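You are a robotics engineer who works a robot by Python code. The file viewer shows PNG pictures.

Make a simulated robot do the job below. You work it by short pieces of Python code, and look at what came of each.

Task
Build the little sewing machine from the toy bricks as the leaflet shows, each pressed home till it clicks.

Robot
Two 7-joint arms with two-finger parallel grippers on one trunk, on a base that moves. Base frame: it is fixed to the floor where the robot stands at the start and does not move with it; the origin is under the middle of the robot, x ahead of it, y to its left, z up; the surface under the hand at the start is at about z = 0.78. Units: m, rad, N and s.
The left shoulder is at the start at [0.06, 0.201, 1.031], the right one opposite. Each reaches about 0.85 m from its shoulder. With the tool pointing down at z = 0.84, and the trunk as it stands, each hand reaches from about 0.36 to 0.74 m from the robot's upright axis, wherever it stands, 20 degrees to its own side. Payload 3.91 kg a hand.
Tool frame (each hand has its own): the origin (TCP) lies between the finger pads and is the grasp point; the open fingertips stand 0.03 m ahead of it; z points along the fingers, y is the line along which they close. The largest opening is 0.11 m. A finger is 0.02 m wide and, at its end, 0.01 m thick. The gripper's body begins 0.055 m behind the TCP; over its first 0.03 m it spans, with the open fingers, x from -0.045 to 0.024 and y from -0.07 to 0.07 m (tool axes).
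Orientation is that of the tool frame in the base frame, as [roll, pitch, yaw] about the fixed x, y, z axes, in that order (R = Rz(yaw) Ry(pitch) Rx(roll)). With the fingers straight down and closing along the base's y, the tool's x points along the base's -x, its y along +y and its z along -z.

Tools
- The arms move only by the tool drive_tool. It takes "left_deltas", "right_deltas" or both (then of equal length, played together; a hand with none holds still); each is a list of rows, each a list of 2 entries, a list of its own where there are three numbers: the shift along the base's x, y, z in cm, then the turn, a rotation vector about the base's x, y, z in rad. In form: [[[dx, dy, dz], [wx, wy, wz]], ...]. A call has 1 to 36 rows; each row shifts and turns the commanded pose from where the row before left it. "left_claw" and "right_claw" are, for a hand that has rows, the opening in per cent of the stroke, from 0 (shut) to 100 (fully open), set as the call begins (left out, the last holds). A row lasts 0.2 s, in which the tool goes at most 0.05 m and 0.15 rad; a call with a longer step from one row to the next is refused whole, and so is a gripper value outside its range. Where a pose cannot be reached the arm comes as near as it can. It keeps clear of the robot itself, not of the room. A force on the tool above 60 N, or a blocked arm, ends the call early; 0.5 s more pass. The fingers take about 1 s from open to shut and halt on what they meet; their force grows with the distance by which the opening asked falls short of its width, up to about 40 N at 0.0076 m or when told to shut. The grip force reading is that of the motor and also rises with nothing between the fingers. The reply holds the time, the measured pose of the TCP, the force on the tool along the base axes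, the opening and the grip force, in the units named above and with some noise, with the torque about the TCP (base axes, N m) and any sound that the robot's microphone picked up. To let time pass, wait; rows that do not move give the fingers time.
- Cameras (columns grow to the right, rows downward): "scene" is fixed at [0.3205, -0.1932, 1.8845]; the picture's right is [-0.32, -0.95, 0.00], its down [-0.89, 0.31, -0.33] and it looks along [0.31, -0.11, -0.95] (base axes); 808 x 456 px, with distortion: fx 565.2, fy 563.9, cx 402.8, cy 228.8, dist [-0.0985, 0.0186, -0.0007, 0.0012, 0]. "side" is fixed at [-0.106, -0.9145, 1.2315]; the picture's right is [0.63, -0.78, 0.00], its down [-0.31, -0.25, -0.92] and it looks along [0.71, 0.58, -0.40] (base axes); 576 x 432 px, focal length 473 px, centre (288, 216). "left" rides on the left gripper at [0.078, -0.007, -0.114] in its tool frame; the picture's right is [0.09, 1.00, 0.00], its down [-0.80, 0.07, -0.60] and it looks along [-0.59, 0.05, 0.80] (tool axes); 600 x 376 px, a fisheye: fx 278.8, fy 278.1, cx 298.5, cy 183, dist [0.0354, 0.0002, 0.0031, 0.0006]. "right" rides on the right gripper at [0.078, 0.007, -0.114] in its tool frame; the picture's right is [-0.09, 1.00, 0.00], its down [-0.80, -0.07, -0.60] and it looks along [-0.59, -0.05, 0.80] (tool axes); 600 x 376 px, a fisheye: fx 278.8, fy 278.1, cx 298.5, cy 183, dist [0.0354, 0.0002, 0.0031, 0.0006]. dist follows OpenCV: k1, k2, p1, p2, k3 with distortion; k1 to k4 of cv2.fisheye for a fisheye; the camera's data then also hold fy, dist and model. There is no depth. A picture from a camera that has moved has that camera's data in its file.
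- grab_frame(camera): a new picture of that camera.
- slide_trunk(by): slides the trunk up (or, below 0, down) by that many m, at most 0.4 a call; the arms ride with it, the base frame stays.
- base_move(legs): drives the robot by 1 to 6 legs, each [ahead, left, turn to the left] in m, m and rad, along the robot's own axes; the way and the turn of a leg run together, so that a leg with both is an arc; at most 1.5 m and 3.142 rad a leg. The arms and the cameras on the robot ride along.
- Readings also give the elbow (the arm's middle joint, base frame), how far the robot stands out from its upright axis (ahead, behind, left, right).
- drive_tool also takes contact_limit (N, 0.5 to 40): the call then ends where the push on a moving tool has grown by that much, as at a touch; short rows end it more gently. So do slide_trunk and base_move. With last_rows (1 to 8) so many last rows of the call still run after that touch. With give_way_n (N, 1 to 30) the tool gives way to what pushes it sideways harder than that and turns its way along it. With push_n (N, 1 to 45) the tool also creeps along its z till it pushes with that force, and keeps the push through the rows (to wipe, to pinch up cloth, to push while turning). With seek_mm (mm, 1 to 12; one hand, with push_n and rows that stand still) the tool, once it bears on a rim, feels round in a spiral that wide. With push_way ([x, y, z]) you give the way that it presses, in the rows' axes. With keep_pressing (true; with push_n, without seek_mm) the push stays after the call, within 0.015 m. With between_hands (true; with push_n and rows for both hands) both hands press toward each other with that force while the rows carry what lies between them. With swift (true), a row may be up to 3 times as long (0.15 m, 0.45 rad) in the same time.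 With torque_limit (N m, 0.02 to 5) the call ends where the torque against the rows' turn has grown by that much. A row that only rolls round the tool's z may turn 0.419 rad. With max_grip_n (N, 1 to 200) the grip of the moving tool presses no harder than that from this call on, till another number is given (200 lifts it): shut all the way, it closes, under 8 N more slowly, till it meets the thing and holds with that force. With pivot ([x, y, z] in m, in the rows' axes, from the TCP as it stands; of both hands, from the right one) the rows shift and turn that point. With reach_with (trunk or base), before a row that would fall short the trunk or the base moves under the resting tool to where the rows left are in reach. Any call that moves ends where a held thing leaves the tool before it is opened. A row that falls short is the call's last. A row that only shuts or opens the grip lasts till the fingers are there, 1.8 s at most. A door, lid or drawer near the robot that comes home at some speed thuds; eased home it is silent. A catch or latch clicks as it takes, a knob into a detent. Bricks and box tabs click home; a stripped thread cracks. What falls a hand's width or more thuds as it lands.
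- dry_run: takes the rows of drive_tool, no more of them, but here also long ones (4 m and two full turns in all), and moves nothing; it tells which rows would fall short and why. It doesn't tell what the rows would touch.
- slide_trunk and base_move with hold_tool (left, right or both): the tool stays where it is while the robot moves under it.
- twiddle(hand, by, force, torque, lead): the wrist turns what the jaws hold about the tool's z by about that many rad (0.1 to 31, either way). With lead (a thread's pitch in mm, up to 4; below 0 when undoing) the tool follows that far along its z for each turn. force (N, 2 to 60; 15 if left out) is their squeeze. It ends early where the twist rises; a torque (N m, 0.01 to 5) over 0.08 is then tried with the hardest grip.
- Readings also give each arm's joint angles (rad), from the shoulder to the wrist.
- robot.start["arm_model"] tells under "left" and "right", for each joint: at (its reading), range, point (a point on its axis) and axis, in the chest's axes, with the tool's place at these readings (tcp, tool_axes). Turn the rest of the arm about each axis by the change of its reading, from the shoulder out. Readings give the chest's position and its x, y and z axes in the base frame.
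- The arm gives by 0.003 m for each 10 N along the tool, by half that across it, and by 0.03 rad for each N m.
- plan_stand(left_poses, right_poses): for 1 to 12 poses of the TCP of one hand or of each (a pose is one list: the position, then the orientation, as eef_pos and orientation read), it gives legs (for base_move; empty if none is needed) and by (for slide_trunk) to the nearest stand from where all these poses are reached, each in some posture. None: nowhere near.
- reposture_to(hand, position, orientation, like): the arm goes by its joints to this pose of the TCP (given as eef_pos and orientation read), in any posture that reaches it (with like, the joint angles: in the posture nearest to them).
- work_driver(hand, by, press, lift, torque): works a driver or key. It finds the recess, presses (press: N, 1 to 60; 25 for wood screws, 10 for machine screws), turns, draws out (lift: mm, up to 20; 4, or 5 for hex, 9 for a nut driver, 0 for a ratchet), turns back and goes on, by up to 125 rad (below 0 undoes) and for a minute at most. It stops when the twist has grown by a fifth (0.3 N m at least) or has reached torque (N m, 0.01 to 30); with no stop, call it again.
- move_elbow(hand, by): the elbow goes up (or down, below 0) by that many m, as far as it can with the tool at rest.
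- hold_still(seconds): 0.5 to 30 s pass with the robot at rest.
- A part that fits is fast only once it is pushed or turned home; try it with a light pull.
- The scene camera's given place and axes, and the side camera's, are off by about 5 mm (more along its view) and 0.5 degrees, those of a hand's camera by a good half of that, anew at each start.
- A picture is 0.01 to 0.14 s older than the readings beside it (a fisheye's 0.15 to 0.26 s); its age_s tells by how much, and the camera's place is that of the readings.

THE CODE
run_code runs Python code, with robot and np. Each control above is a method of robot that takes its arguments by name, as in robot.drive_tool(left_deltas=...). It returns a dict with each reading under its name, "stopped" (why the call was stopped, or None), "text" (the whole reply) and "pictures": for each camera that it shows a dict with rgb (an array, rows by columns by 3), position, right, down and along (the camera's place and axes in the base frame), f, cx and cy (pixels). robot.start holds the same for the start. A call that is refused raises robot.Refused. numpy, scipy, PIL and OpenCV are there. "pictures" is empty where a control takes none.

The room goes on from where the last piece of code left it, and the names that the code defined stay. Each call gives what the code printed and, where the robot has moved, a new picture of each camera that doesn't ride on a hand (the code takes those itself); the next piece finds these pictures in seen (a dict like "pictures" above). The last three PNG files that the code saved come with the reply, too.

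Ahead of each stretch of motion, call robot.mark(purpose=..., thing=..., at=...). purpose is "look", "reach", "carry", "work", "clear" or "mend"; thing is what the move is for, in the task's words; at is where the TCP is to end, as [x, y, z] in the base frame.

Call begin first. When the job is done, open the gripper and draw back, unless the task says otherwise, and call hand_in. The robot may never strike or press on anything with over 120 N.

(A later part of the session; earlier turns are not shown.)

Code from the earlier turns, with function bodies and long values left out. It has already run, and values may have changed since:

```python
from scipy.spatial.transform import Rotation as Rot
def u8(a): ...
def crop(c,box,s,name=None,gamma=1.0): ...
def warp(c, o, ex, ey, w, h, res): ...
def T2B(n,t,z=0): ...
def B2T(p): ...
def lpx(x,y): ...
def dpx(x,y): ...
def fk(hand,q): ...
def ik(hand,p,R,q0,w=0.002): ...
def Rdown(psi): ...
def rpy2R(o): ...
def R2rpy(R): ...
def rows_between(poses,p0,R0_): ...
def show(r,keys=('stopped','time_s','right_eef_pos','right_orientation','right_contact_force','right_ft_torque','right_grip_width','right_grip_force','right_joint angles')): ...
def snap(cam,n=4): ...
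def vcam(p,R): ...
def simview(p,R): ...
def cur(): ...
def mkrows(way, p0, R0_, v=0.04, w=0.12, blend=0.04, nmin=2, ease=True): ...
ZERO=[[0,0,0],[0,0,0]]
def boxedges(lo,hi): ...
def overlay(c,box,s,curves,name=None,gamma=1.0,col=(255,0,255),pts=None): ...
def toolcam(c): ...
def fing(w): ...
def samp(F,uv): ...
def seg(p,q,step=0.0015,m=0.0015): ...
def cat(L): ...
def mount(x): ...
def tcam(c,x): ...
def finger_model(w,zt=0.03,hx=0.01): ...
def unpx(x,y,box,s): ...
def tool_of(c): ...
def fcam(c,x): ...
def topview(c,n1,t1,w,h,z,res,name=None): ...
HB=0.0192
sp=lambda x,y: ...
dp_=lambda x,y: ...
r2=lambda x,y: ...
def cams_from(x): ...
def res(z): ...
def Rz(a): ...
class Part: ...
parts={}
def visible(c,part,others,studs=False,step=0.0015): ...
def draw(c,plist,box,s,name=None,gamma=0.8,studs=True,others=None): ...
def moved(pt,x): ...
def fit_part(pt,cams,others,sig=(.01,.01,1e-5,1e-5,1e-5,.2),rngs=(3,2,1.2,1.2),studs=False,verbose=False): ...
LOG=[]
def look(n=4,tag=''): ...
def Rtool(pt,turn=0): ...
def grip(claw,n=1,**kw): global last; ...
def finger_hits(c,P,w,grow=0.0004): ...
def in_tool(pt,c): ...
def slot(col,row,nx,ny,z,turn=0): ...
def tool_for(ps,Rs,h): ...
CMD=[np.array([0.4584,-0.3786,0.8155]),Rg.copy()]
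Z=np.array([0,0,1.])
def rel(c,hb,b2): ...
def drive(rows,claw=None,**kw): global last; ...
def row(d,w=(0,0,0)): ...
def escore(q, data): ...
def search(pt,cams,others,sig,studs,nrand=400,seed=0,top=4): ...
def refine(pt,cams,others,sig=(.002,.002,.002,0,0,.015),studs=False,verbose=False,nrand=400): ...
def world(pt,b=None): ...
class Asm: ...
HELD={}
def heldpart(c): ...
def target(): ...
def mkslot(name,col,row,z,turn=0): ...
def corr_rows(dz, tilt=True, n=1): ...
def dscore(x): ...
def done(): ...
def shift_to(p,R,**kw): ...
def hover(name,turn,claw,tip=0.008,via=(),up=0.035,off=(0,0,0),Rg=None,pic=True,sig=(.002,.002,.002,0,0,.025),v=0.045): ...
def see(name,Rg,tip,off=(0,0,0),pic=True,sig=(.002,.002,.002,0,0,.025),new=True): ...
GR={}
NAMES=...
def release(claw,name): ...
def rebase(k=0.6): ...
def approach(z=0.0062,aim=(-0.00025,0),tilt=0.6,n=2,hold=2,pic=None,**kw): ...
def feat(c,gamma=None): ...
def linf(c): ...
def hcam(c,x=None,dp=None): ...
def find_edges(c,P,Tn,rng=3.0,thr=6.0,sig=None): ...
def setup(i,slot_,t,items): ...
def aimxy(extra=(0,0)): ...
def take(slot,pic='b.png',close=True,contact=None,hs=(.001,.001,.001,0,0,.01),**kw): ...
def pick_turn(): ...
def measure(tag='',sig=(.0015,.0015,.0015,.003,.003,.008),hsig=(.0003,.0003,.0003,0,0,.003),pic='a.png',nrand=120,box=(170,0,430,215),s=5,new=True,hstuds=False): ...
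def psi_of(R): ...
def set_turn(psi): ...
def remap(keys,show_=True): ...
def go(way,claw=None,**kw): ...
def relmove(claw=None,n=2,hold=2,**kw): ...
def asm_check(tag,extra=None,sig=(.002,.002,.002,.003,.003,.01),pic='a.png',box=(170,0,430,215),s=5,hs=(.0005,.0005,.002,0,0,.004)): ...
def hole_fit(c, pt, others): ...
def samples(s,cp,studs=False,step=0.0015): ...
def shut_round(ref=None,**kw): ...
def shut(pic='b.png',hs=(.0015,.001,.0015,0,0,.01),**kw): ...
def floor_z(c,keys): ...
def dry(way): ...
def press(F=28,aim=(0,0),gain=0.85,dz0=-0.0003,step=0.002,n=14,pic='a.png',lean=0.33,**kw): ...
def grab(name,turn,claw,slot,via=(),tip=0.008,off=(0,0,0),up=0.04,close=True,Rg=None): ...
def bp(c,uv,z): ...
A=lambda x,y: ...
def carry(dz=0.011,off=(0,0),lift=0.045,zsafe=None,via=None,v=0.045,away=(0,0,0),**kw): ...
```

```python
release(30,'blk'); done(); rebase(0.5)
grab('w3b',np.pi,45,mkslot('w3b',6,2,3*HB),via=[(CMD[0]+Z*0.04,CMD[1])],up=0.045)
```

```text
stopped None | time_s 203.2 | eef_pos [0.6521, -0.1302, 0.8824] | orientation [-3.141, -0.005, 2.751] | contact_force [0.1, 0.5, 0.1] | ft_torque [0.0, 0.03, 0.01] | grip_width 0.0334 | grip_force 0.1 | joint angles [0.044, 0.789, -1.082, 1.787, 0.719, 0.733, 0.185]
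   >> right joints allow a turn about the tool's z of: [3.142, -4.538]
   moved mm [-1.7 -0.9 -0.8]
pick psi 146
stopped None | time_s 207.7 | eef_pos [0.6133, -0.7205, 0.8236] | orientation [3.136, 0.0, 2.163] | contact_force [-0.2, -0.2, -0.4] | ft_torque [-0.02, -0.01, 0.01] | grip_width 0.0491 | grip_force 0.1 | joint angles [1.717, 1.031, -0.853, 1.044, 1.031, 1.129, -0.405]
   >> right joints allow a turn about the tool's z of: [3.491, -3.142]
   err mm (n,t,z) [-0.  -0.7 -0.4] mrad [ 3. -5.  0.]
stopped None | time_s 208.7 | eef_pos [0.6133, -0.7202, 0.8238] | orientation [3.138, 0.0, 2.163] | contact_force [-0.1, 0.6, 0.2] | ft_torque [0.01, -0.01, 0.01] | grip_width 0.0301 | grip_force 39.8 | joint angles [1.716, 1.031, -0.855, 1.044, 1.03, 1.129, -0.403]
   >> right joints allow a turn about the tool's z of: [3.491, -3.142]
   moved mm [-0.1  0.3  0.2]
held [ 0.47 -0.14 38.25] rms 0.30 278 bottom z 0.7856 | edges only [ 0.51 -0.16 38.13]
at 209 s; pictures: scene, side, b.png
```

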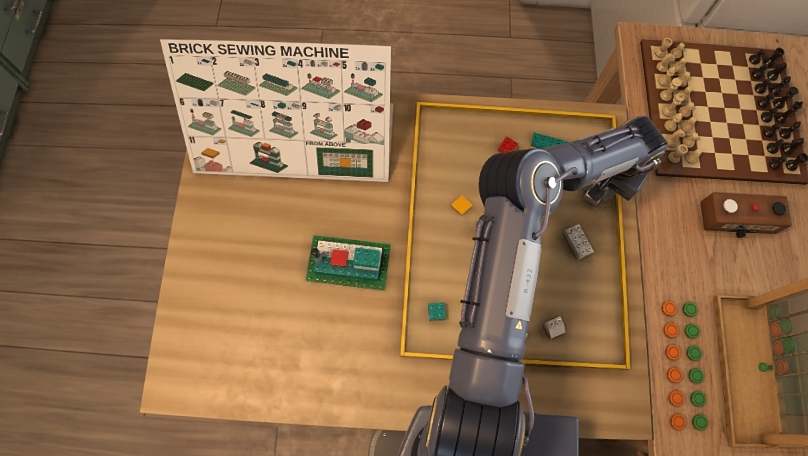

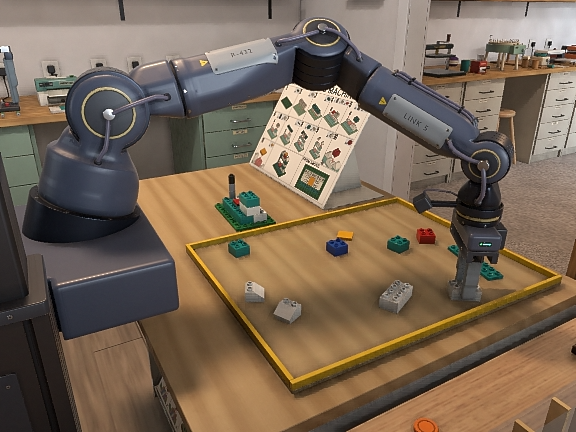

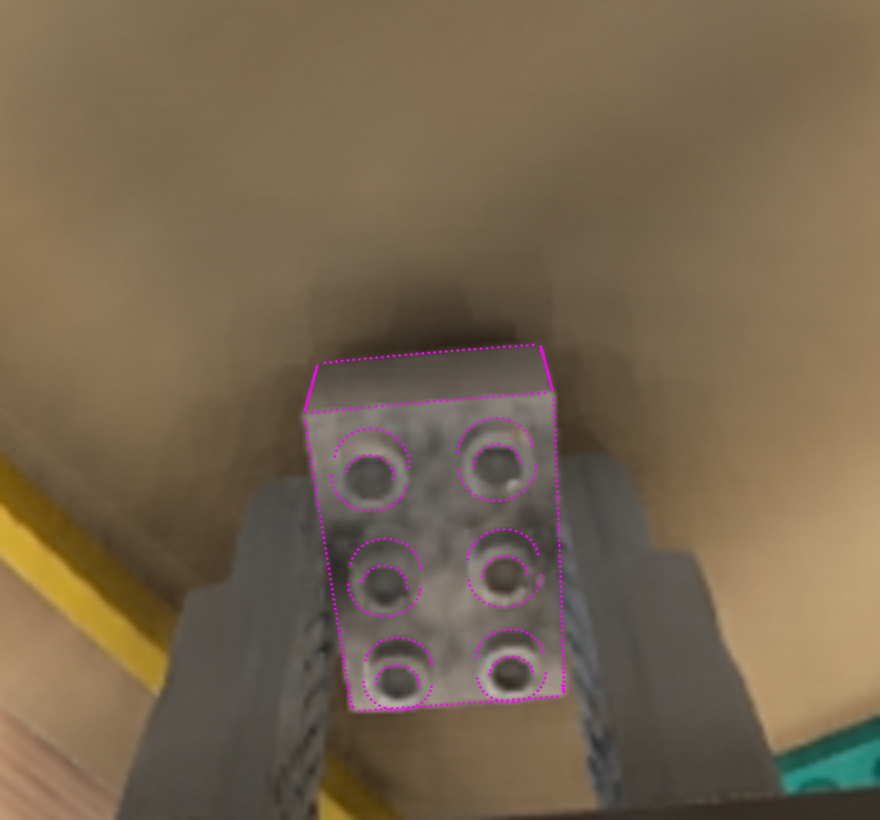

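```python
set_turn(87); carry(dz=0.013,lift=0.04,hstuds=True,pic=None); HELD['e'][:2]*=0.8; approach(z=0.0075,aim=(0,0),hstuds=True,pic='a.png')
```

```text
psi now 146 -> at place 87
stopped None | time_s 212.3 | eef_pos [0.6178, -0.2196, 0.8953] | orientation [-3.141, 0.0, 1.132] | contact_force [0.5, 0.3, 0.9] | ft_torque [0.01, 0.02, -0.01] | grip_width 0.0301 | grip_force 39.8 | joint angles [-0.005, 0.859, -1.421, 2.004, 1.056, 0.846, 1.302]
   >> right joints allow a turn about the tool's z of: [1.745, -6.109]
   err mm (n,t,z) [-0.7  0.3 -0.5] mrad [0. 1. 3.]
hover: off mm [-0.16 -0.5  14.08] deg [ 0.23 -0.3   0.32] | held [ 0.47 -0.14 38.25] refit [ 0.54 -0.13 38.21] rms 0.30 -> off [-0.24 -0.5  14.11] | base [0.6572 0.0719 0.7792] yaw -93.22 rms 0.31 n 1205
stopped None | time_s 213.2 | eef_pos [0.6191, -0.2207, 0.8891] | orientation [-3.14, 0.001, 1.124] | contact_force [0.0, 0.1, 0.3] | ft_torque [0.0, 0.03, 0.0] | grip_width 0.0301 | grip_force 39.9 | joint angles [0.016, 0.867, -1.398, 2.002, 1.072, 0.836, 1.297]
   >> right joints allow a turn about the tool's z of: [1.745, -6.109]
   moved mm [ 1.6 -0.5 -6.2]
near: off mm [0.26 0.48 7.  ] deg [ 0.21 -0.57 -0.12] | held [ 0.47 -0.14 38.25] refit [ 0.52 -0.14 38.28] rms 0.29 -> off [0.21 0.48 6.97] | base [0.6578 0.072  0.7802] yaw -93.24 rms 0.30 n 1164
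at 213 s; pictures: scene, side, a.png
```

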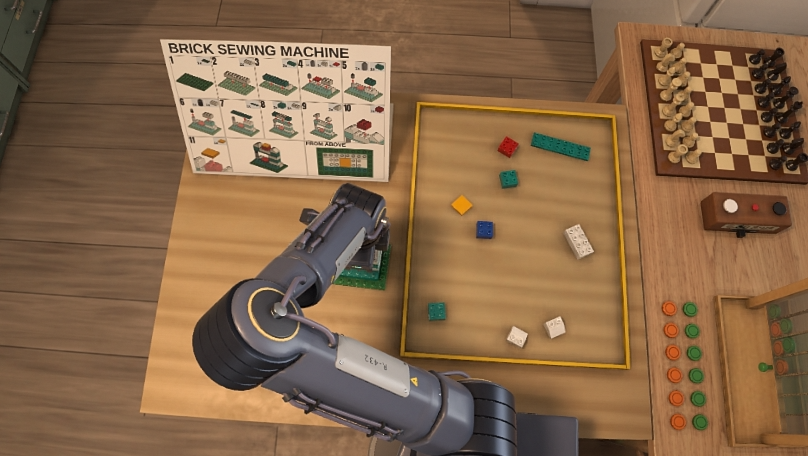

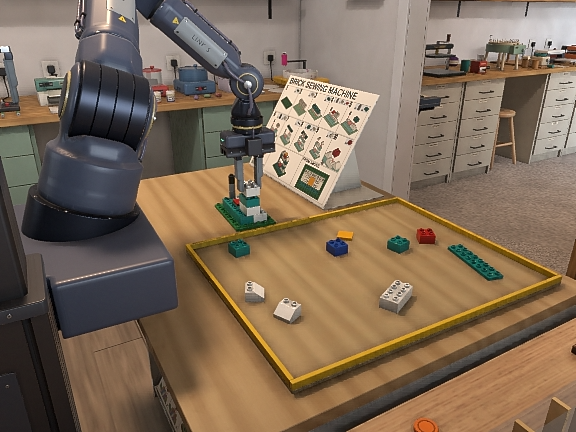

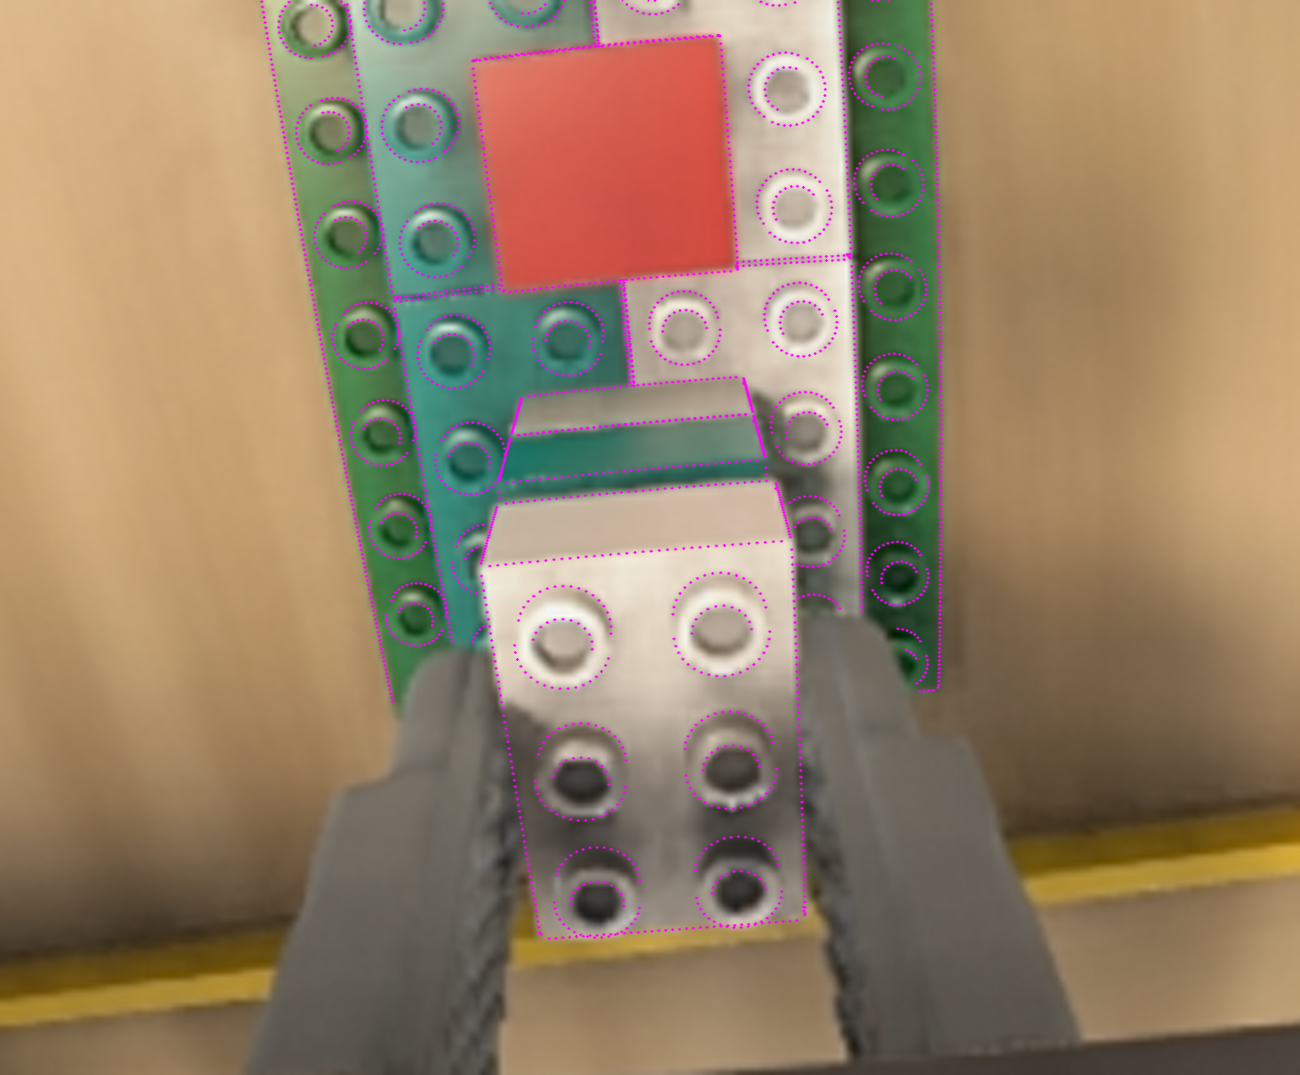

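```python
press(hstuds=True,gain=0.6,aim=(0.0002,0))
```

```text
commanded [-0.03 -0.29]
stopped stopped in row 10 (right hand): the force on the tool changed by as much as was asked; the commanded pose now lies on the row's line, as far along as the tool got | time_s 215.8 | eef_pos [0.6192, -0.2195, 0.8857] | orientation [-3.14, 0.001, 1.124] | contact_force [0.0, 1.2, 2.8] | ft_torque [-0.05, 0.02, 0.01] | grip_width 0.0301 | grip_force 40.4 | joint angles [0.026, 0.869, -1.384, 1.997, 1.075, 0.829, 1.297]
   >> right joints allow a turn about the tool's z of: [1.745, -6.109]
   >> stopped in row 10 (right hand): the force on the tool changed by as much as was asked; the commanded pose now lies on the row's line, as far along as the tool got
   moved mm [-0.4  1.1 -3.4]
pressed: off mm [-0.97  0.82  3.77] deg [-0.01 -0.55 -0.07] | held [ 0.47 -0.14 38.25] refit [ 0.53 -0.13 38.27] rms 0.30 -> off [-1.03  0.83  3.74] | base [0.6574 0.0719 0.78  ] yaw -93.29 rms 0.30 n 1133
NO CLICK
at 216 s; pictures: scene, side, a.png
```

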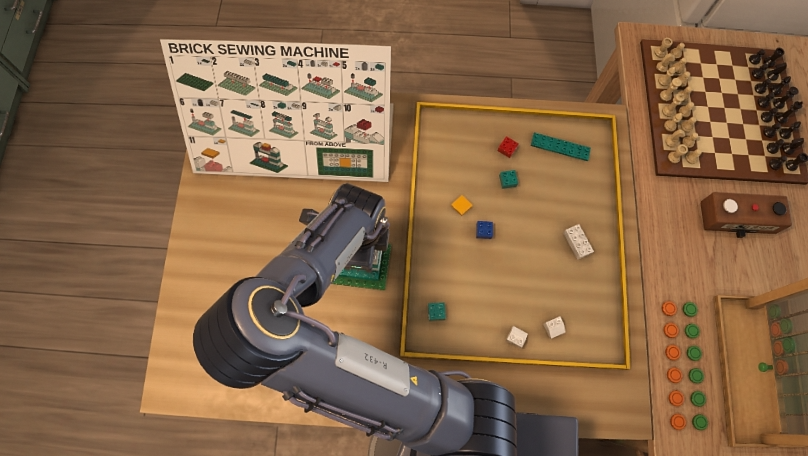

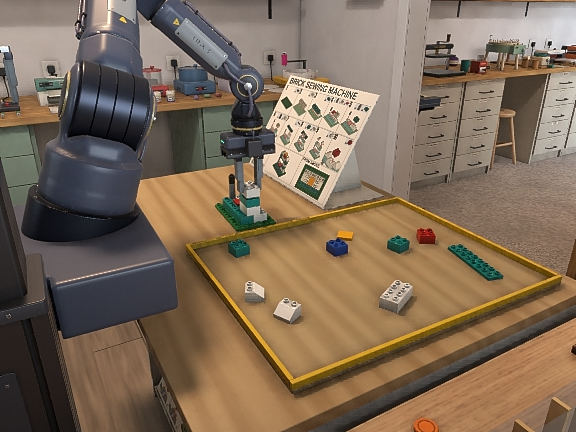

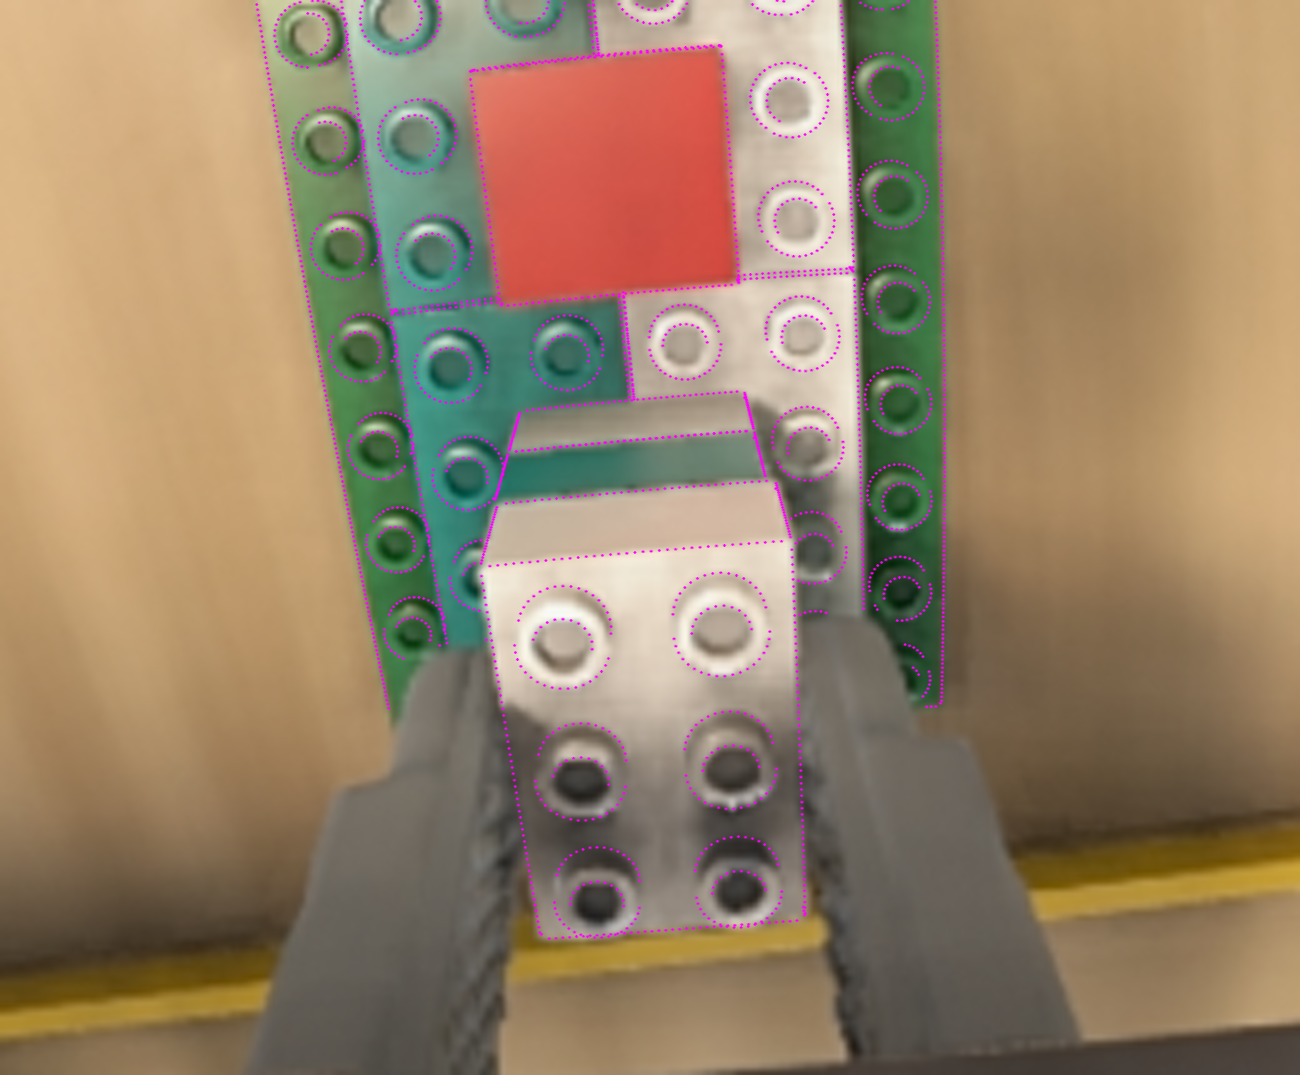

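```python
def shift_over(aim=(0,0),gain=0.8,up=0.0016,down=0.0016,**kw):
    robot.mark(purpose='mend',thing=NAMES[HELD['part'].name],at=cur()[0].tolist())
    HELD['e'][:2]=(HELD['e'][:2]-np.array(aim))*gain; HELD['w'][:2]*=0.6
    drive([row(Z*up)]+corr_rows(0.0)+[row(-Z*down)]+[ZERO]*2)
    return measure('shifted',sig=(.001,.001,.001,.003,.003,.005),nrand=80,**kw)
shift_over(aim=(0.0003,0),hstuds=True,up=0.002,down=0.0012,pic=None)
```

```text
stopped None | time_s 217.3 | eef_pos [0.6174, -0.2225, 0.8866] | orientation [-3.138, -0.006, 1.125] | contact_force [-0.1, 0.4, 1.2] | ft_torque [0.0, -0.02, -0.07] | grip_width 0.0301 | grip_force 40.0 | joint angles [0.031, 0.859, -1.379, 2.009, 1.084, 0.82, 1.279]
   >> right joints allow a turn about the tool's z of: [1.745, -6.109]
   moved mm [-0.5 -3.5  0.9]
shifted: off mm [0.21 0.12 3.34] deg [ 0.08  0.05 -0.16] | held [ 0.47 -0.14 38.25] refit [ 0.54 -0.13 38.22] rms 0.30 -> off [0.14 0.13 3.37] | base [0.6572 0.0697 0.7812] yaw -93.14 rms 0.33 n 1143
at 217 s; pictures: scene, side
```

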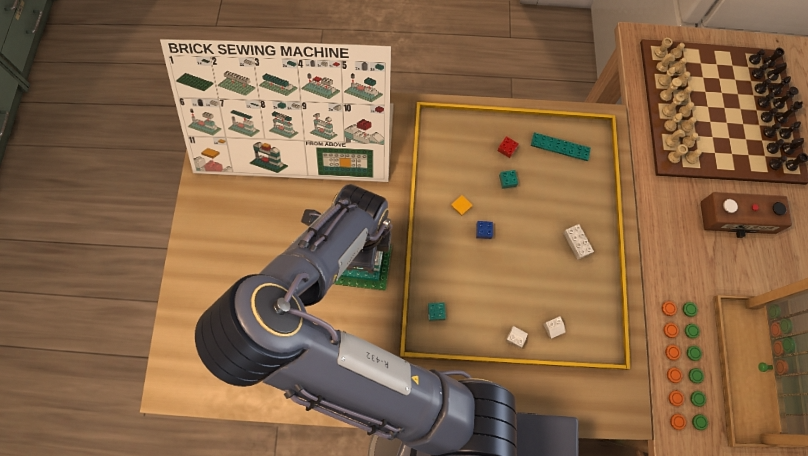

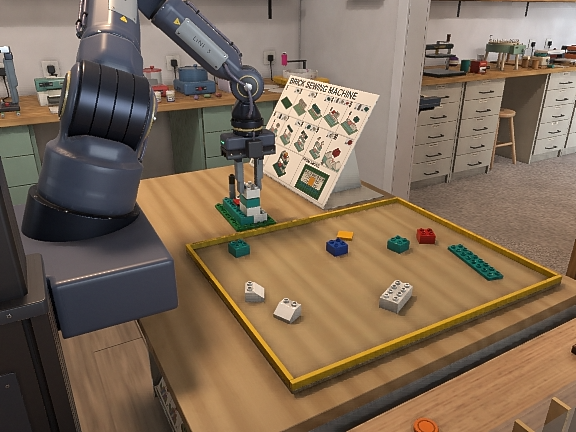

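```python
HELD['w'][:]=0
press(hstuds=True,gain=0.0)
```

```text
commanded [-0. -0.]
stopped stopped in row 10 (right hand): the force on the tool changed by as much as was asked; the commanded pose now lies on the row's line, as far along as the tool got | time_s 219.8 | eef_pos [0.6174, -0.2221, 0.8828] | orientation [-3.141, -0.001, 1.123] | contact_force [1.2, 0.4, 4.2] | ft_torque [-0.03, -0.01, 0.05] | grip_width 0.0301 | grip_force 40.2 | joint angles [0.038, 0.866, -1.367, 2.005, 1.086, 0.81, 1.283]
   >> right joints allow a turn about the tool's z of: [1.745, -6.109]
   >> heard: click
   >> stopped in row 10 (right hand): the force on the tool changed by as much as was asked; the commanded pose now lies on the row's line, as far along as the tool got
   moved mm [-0.2  0.4 -3.8]
pressed: off mm [ 0.19  0.05 -0.34] deg [ 0.27 -0.37 -0.19] | held [ 0.47 -0.14 38.25] refit [ 0.6  -0.13 38.17] rms 0.30 -> off [ 0.06  0.05 -0.26] | base [0.6573 0.0699 0.7812] yaw -93.23 rms 0.30 n 1139
CLICK
at 220 s; pictures: scene, side, a.png
```

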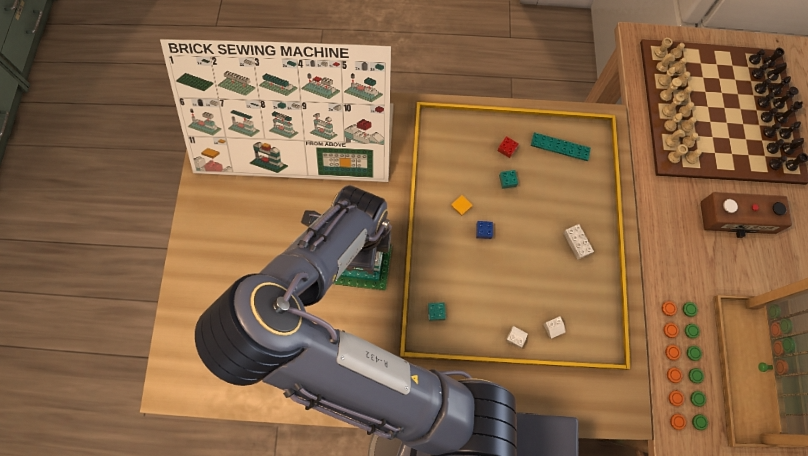

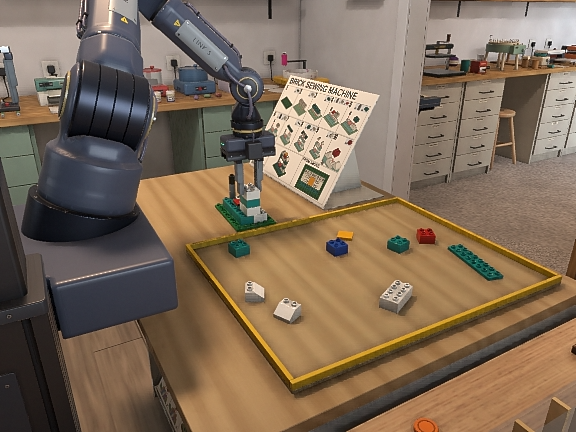

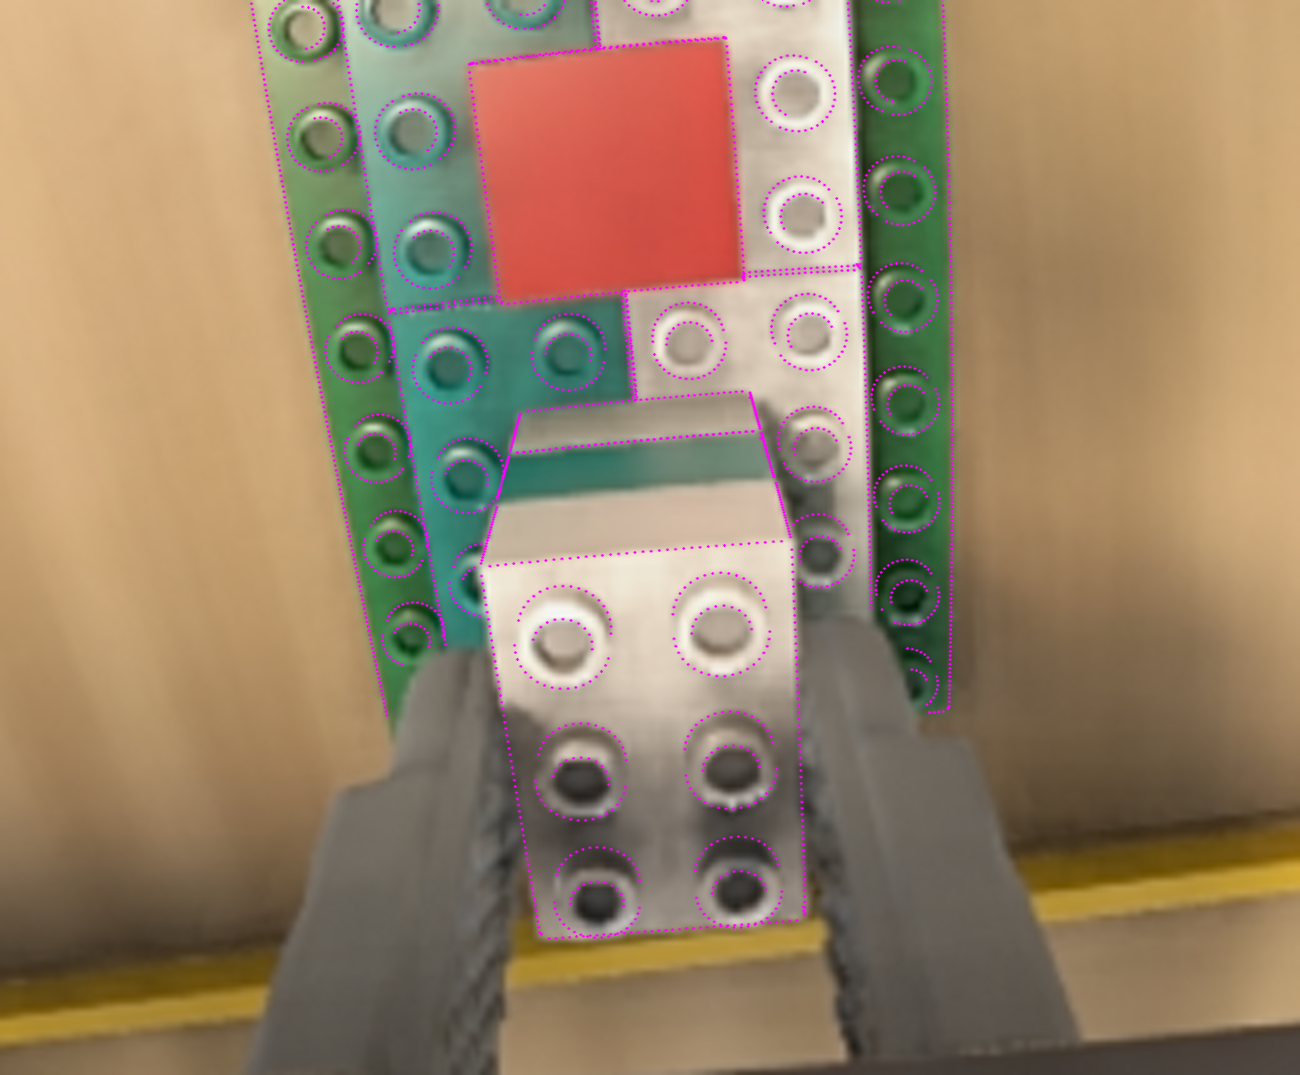

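```python
pt=parts['p8']; Rg=Rtool(pt,0); pg=pt.W(np.array([-0.014,0,0.0013]))+Z*0.03
print(psi_of(Rg),dry([(CMD[0]+Z*0.04,CMD[1]),(pg+Z*0.05,Rg),(pg,Rg)]))
release(45,'w3b'); done(); rebase(0.5)
hover('p8',0,45,tip=0.0013,via=[(CMD[0]+Z*0.04,CMD[1])],up=0.016,off=(-0.014,0,0))
```

```text
77.14415699859873 every row is in reach
stopped None | time_s 220.6 | eef_pos [0.6176, -0.22, 0.8807] | orientation [-3.138, -0.007, 1.123] | contact_force [0.9, 0.5, 0.1] | ft_torque [0.02, 0.0, -0.02] | grip_width 0.0492 | grip_force 0.0 | joint angles [0.042, 0.86, -1.36, 2.011, 1.093, 0.805, 1.274]
   >> right joints allow a turn about the tool's z of: [1.745, -6.109]
   moved mm [-0.6  2.  -2.1]
stopped None | time_s 224.7 | eef_pos [0.7295, -0.706, 0.8348] | orientation [3.141, 0.001, 0.963] | contact_force [0.4, -0.6, 0.1] | ft_torque [0.01, -0.01, 0.0] | grip_width 0.0492 | grip_force 0.1 | joint angles [1.723, 1.206, -1.031, 0.503, 1.129, 1.358, 1.187]
   >> right joints allow a turn about the tool's z of: [1.745, -4.189]
   err mm (n,t,z) [ 0.  -0.4  1.5] mrad [-1.  0.  6.]
p8 moved mm [0.54 3.21 1.4 ] deg [-0.    0.    0.23] rms 0.14 182
   z 0.7874
at 225 s; pictures: scene, side, a.png
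```

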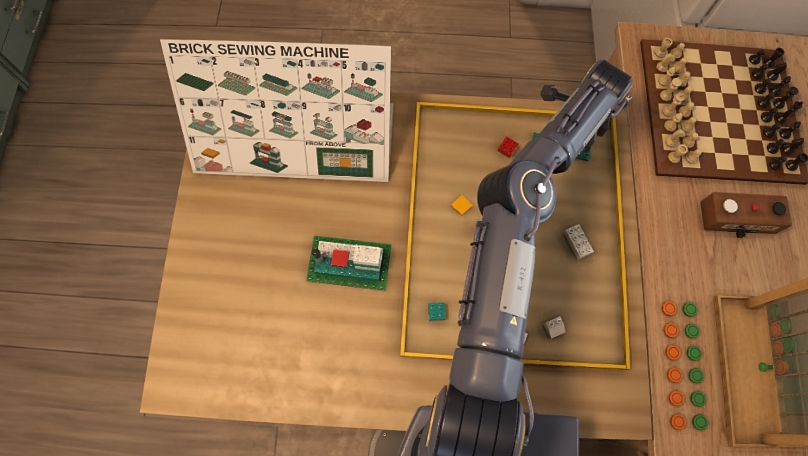

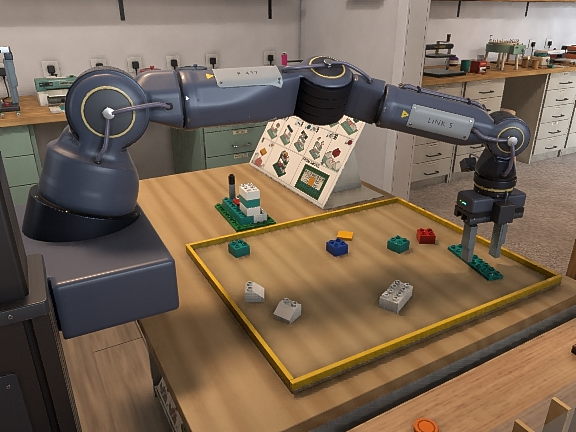

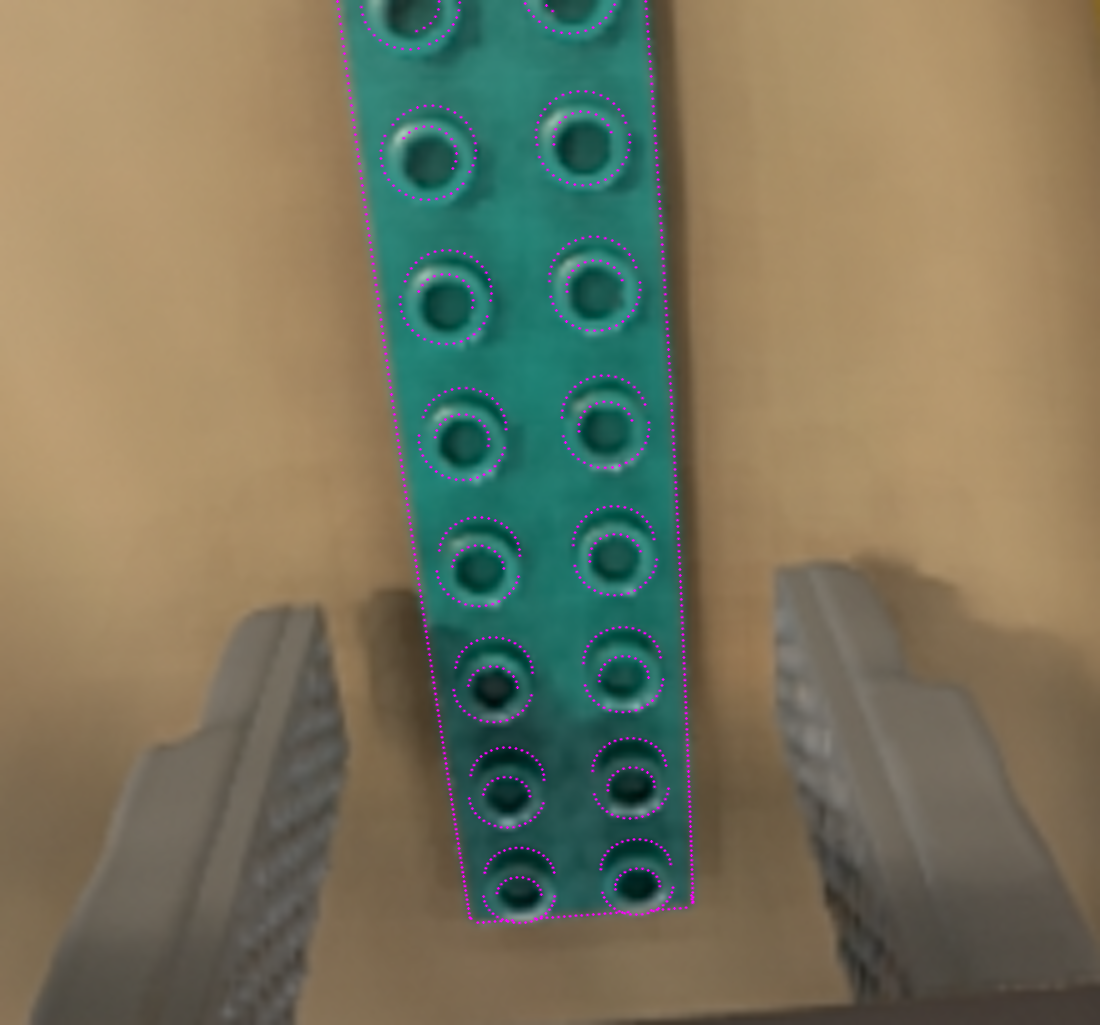

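```python
c=GR['c']; q=refine(GR['q'],[c],[],sig=(.002,.002,.002,.003,.003,.01),studs=True,nrand=200,verbose=True); print(q.p)
q.R=Rz(q.yaw); GR['q']=q; GR['tip']=0.0013
relmove(n=2,hold=2)
c=look(4,'down p8'); q=refine(q,[c],[],sig=(.002,.002,.002,.003,.003,.01),studs=True,nrand=200,verbose=True); t,R_=in_tool(q,c); print(t*1000,np.degrees(Rot.from_matrix(R_@np.diag([1,-1,-1])).as_rotvec()))
```

```text
p8 moved mm [-0.16 -0.69 -0.91] deg [ 0.14 -0.02 -0.01] rms 0.28 564
[ 0.739  -0.692   0.7865]
stopped None | time_s 225.5 | eef_pos [0.7294, -0.7016, 0.8161] | orientation [3.141, -0.001, 0.961] | contact_force [0.5, 0.1, 0.1] | ft_torque [0.0, 0.0, 0.0] | grip_width 0.0492 | grip_force 0.0 | joint angles [1.719, 1.236, -1.021, 0.494, 1.129, 1.33, 1.196]
   >> right joints allow a turn about the tool's z of: [1.745, -4.189]
   moved mm [ -1.8   4.  -18.7]
p8 moved mm [-1.75 -0.22 -1.13] deg [ 0.53  0.22 -0.07] rms 0.27 574
[12.7314  0.6867 30.7523] [0.5173 0.2523 0.0749]
at 226 s; pictures: scene, side
```

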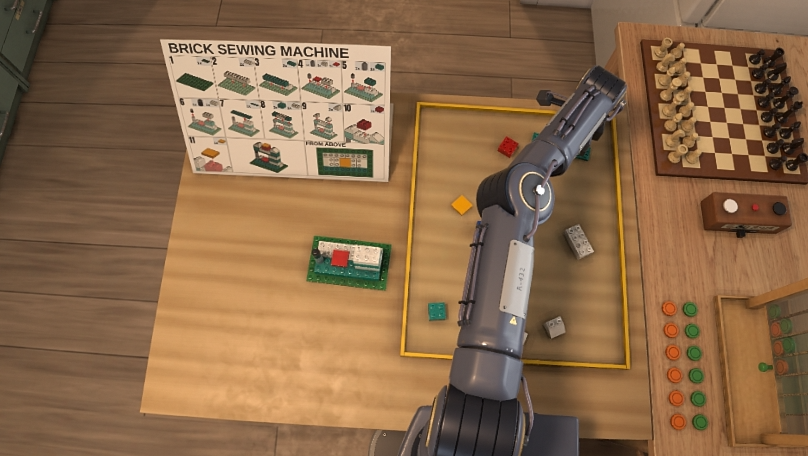

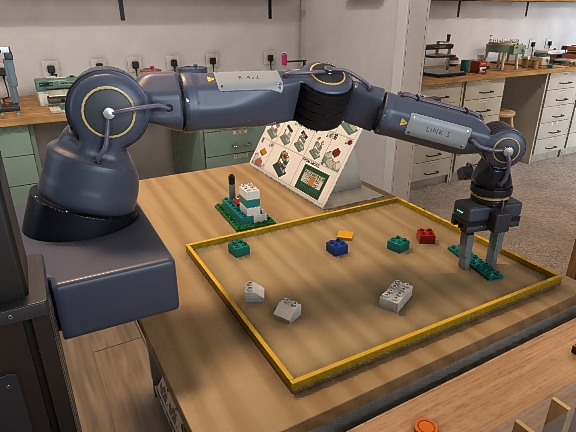

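```python
HELD.clear(); HELD.update(part=parts['p8'],slot=mkslot('p8',1,2,4*HB),t=t*[1,0,1],R=Rot.from_matrix(GR['Rg'].T@GR['q'].R).as_matrix())
drive([ZERO],claw=0)
c=look(6,'grip'); LOG[-1]['held']=c['held']=True
h=refine(heldpart(c),[c],[],sig=(.001,.001,.001,.003,.008,.008),nrand=200,studs=True); HELD['t'],HELD['R']=in_tool(h,c)
print(HELD['t']*1000,np.degrees(Rot.from_matrix(HELD['R']@np.diag([1,-1,-1])).as_rotvec()),h.rms,h.N,h.p[2])
draw(c,[h],(190,0,410,225),5,'a.png'); rebase(0.3)
```

```text
stopped None | time_s 226.5 | eef_pos [0.7298, -0.7018, 0.8165] | orientation [-3.141, 0.0, 0.961] | contact_force [0.3, 0.3, 0.5] | ft_torque [-0.01, -0.01, -0.02] | grip_width 0.0306 | grip_force 39.8 | joint angles [1.723, 1.237, -1.021, 0.483, 1.127, 1.335, 1.201]
   >> right joints allow a turn about the tool's z of: [1.745, -4.189]
   moved mm [ 0.4 -0.   0.4]
[13.1262 -0.1725 30.7223] [ 0.1889  0.2887 -0.0622] 0.2513469774321682 556 0.7857778370805452
at 227 s; pictures: scene, side, a.png
```

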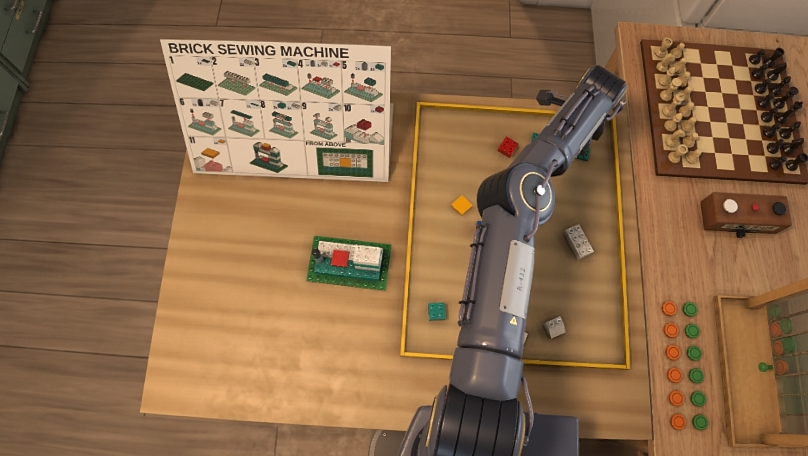

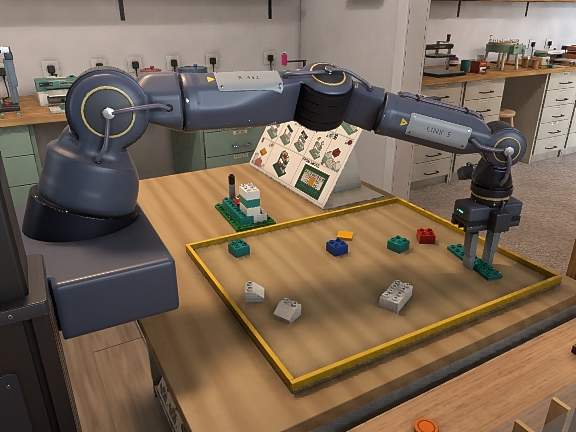

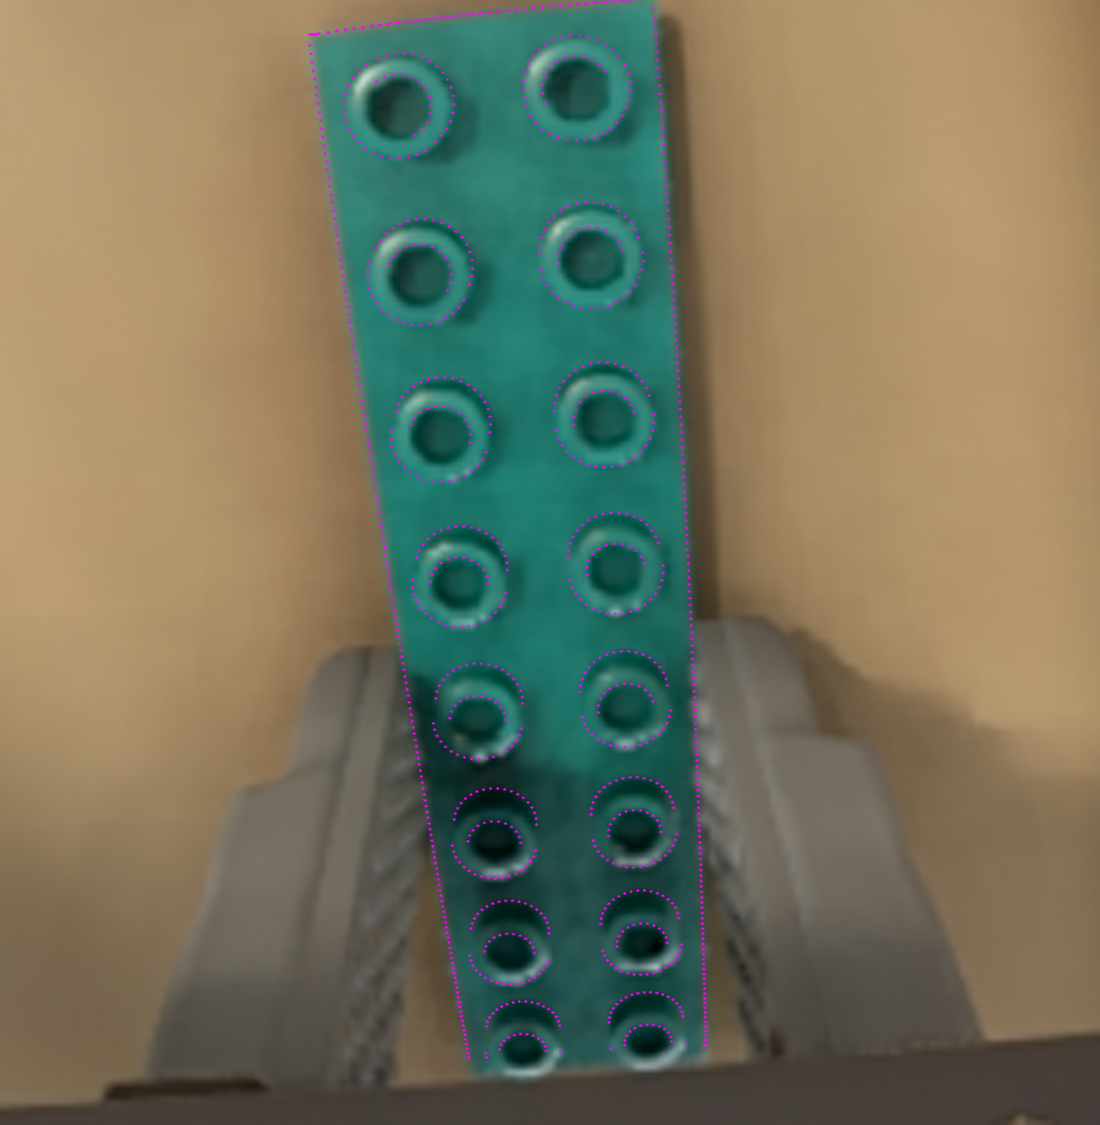

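```python
set_turn(87); HSP=(.0005,.0003,.0005,0,.004,.003)
carry(dz=0.013,lift=0.048,hstuds=True,hsig=HSP,box=(170,0,430,225))
t,R_,h2=HELD['refit']; print(np.degrees(Rot.from_matrix(R_@np.diag([1,-1,-1])).as_rotvec()))
```

```text
psi now 77 -> at place 87
stopped None | time_s 231.0 | eef_pos [0.6279, -0.1997, 0.9091] | orientation [3.141, 0.004, 1.131] | contact_force [-1.2, -0.7, -0.4] | ft_torque [-0.03, -0.06, 0.02] | grip_width 0.0306 | grip_force 40.2 | joint angles [-0.065, 0.878, -1.459, 1.955, 1.009, 0.901, 1.408]
   >> right joints allow a turn about the tool's z of: [1.745, -6.109]
   err mm (n,t,z) [-0.3 -2.8  0.9] mrad [2. 2. 7.]
hover: off mm [ 2.03 -0.04 15.85] deg [-0.31 -0.33  0.06] | held [13.13 -0.17 30.72] refit [13.01 -0.13 30.95] rms 0.30 -> off [ 2.15 -0.   15.62] | base [0.6577 0.0692 0.7793] yaw -92.90 rms 0.30 n 728
[ 0.2167  0.2757 -0.0194]
at 231 s; pictures: scene, side, a.png
```

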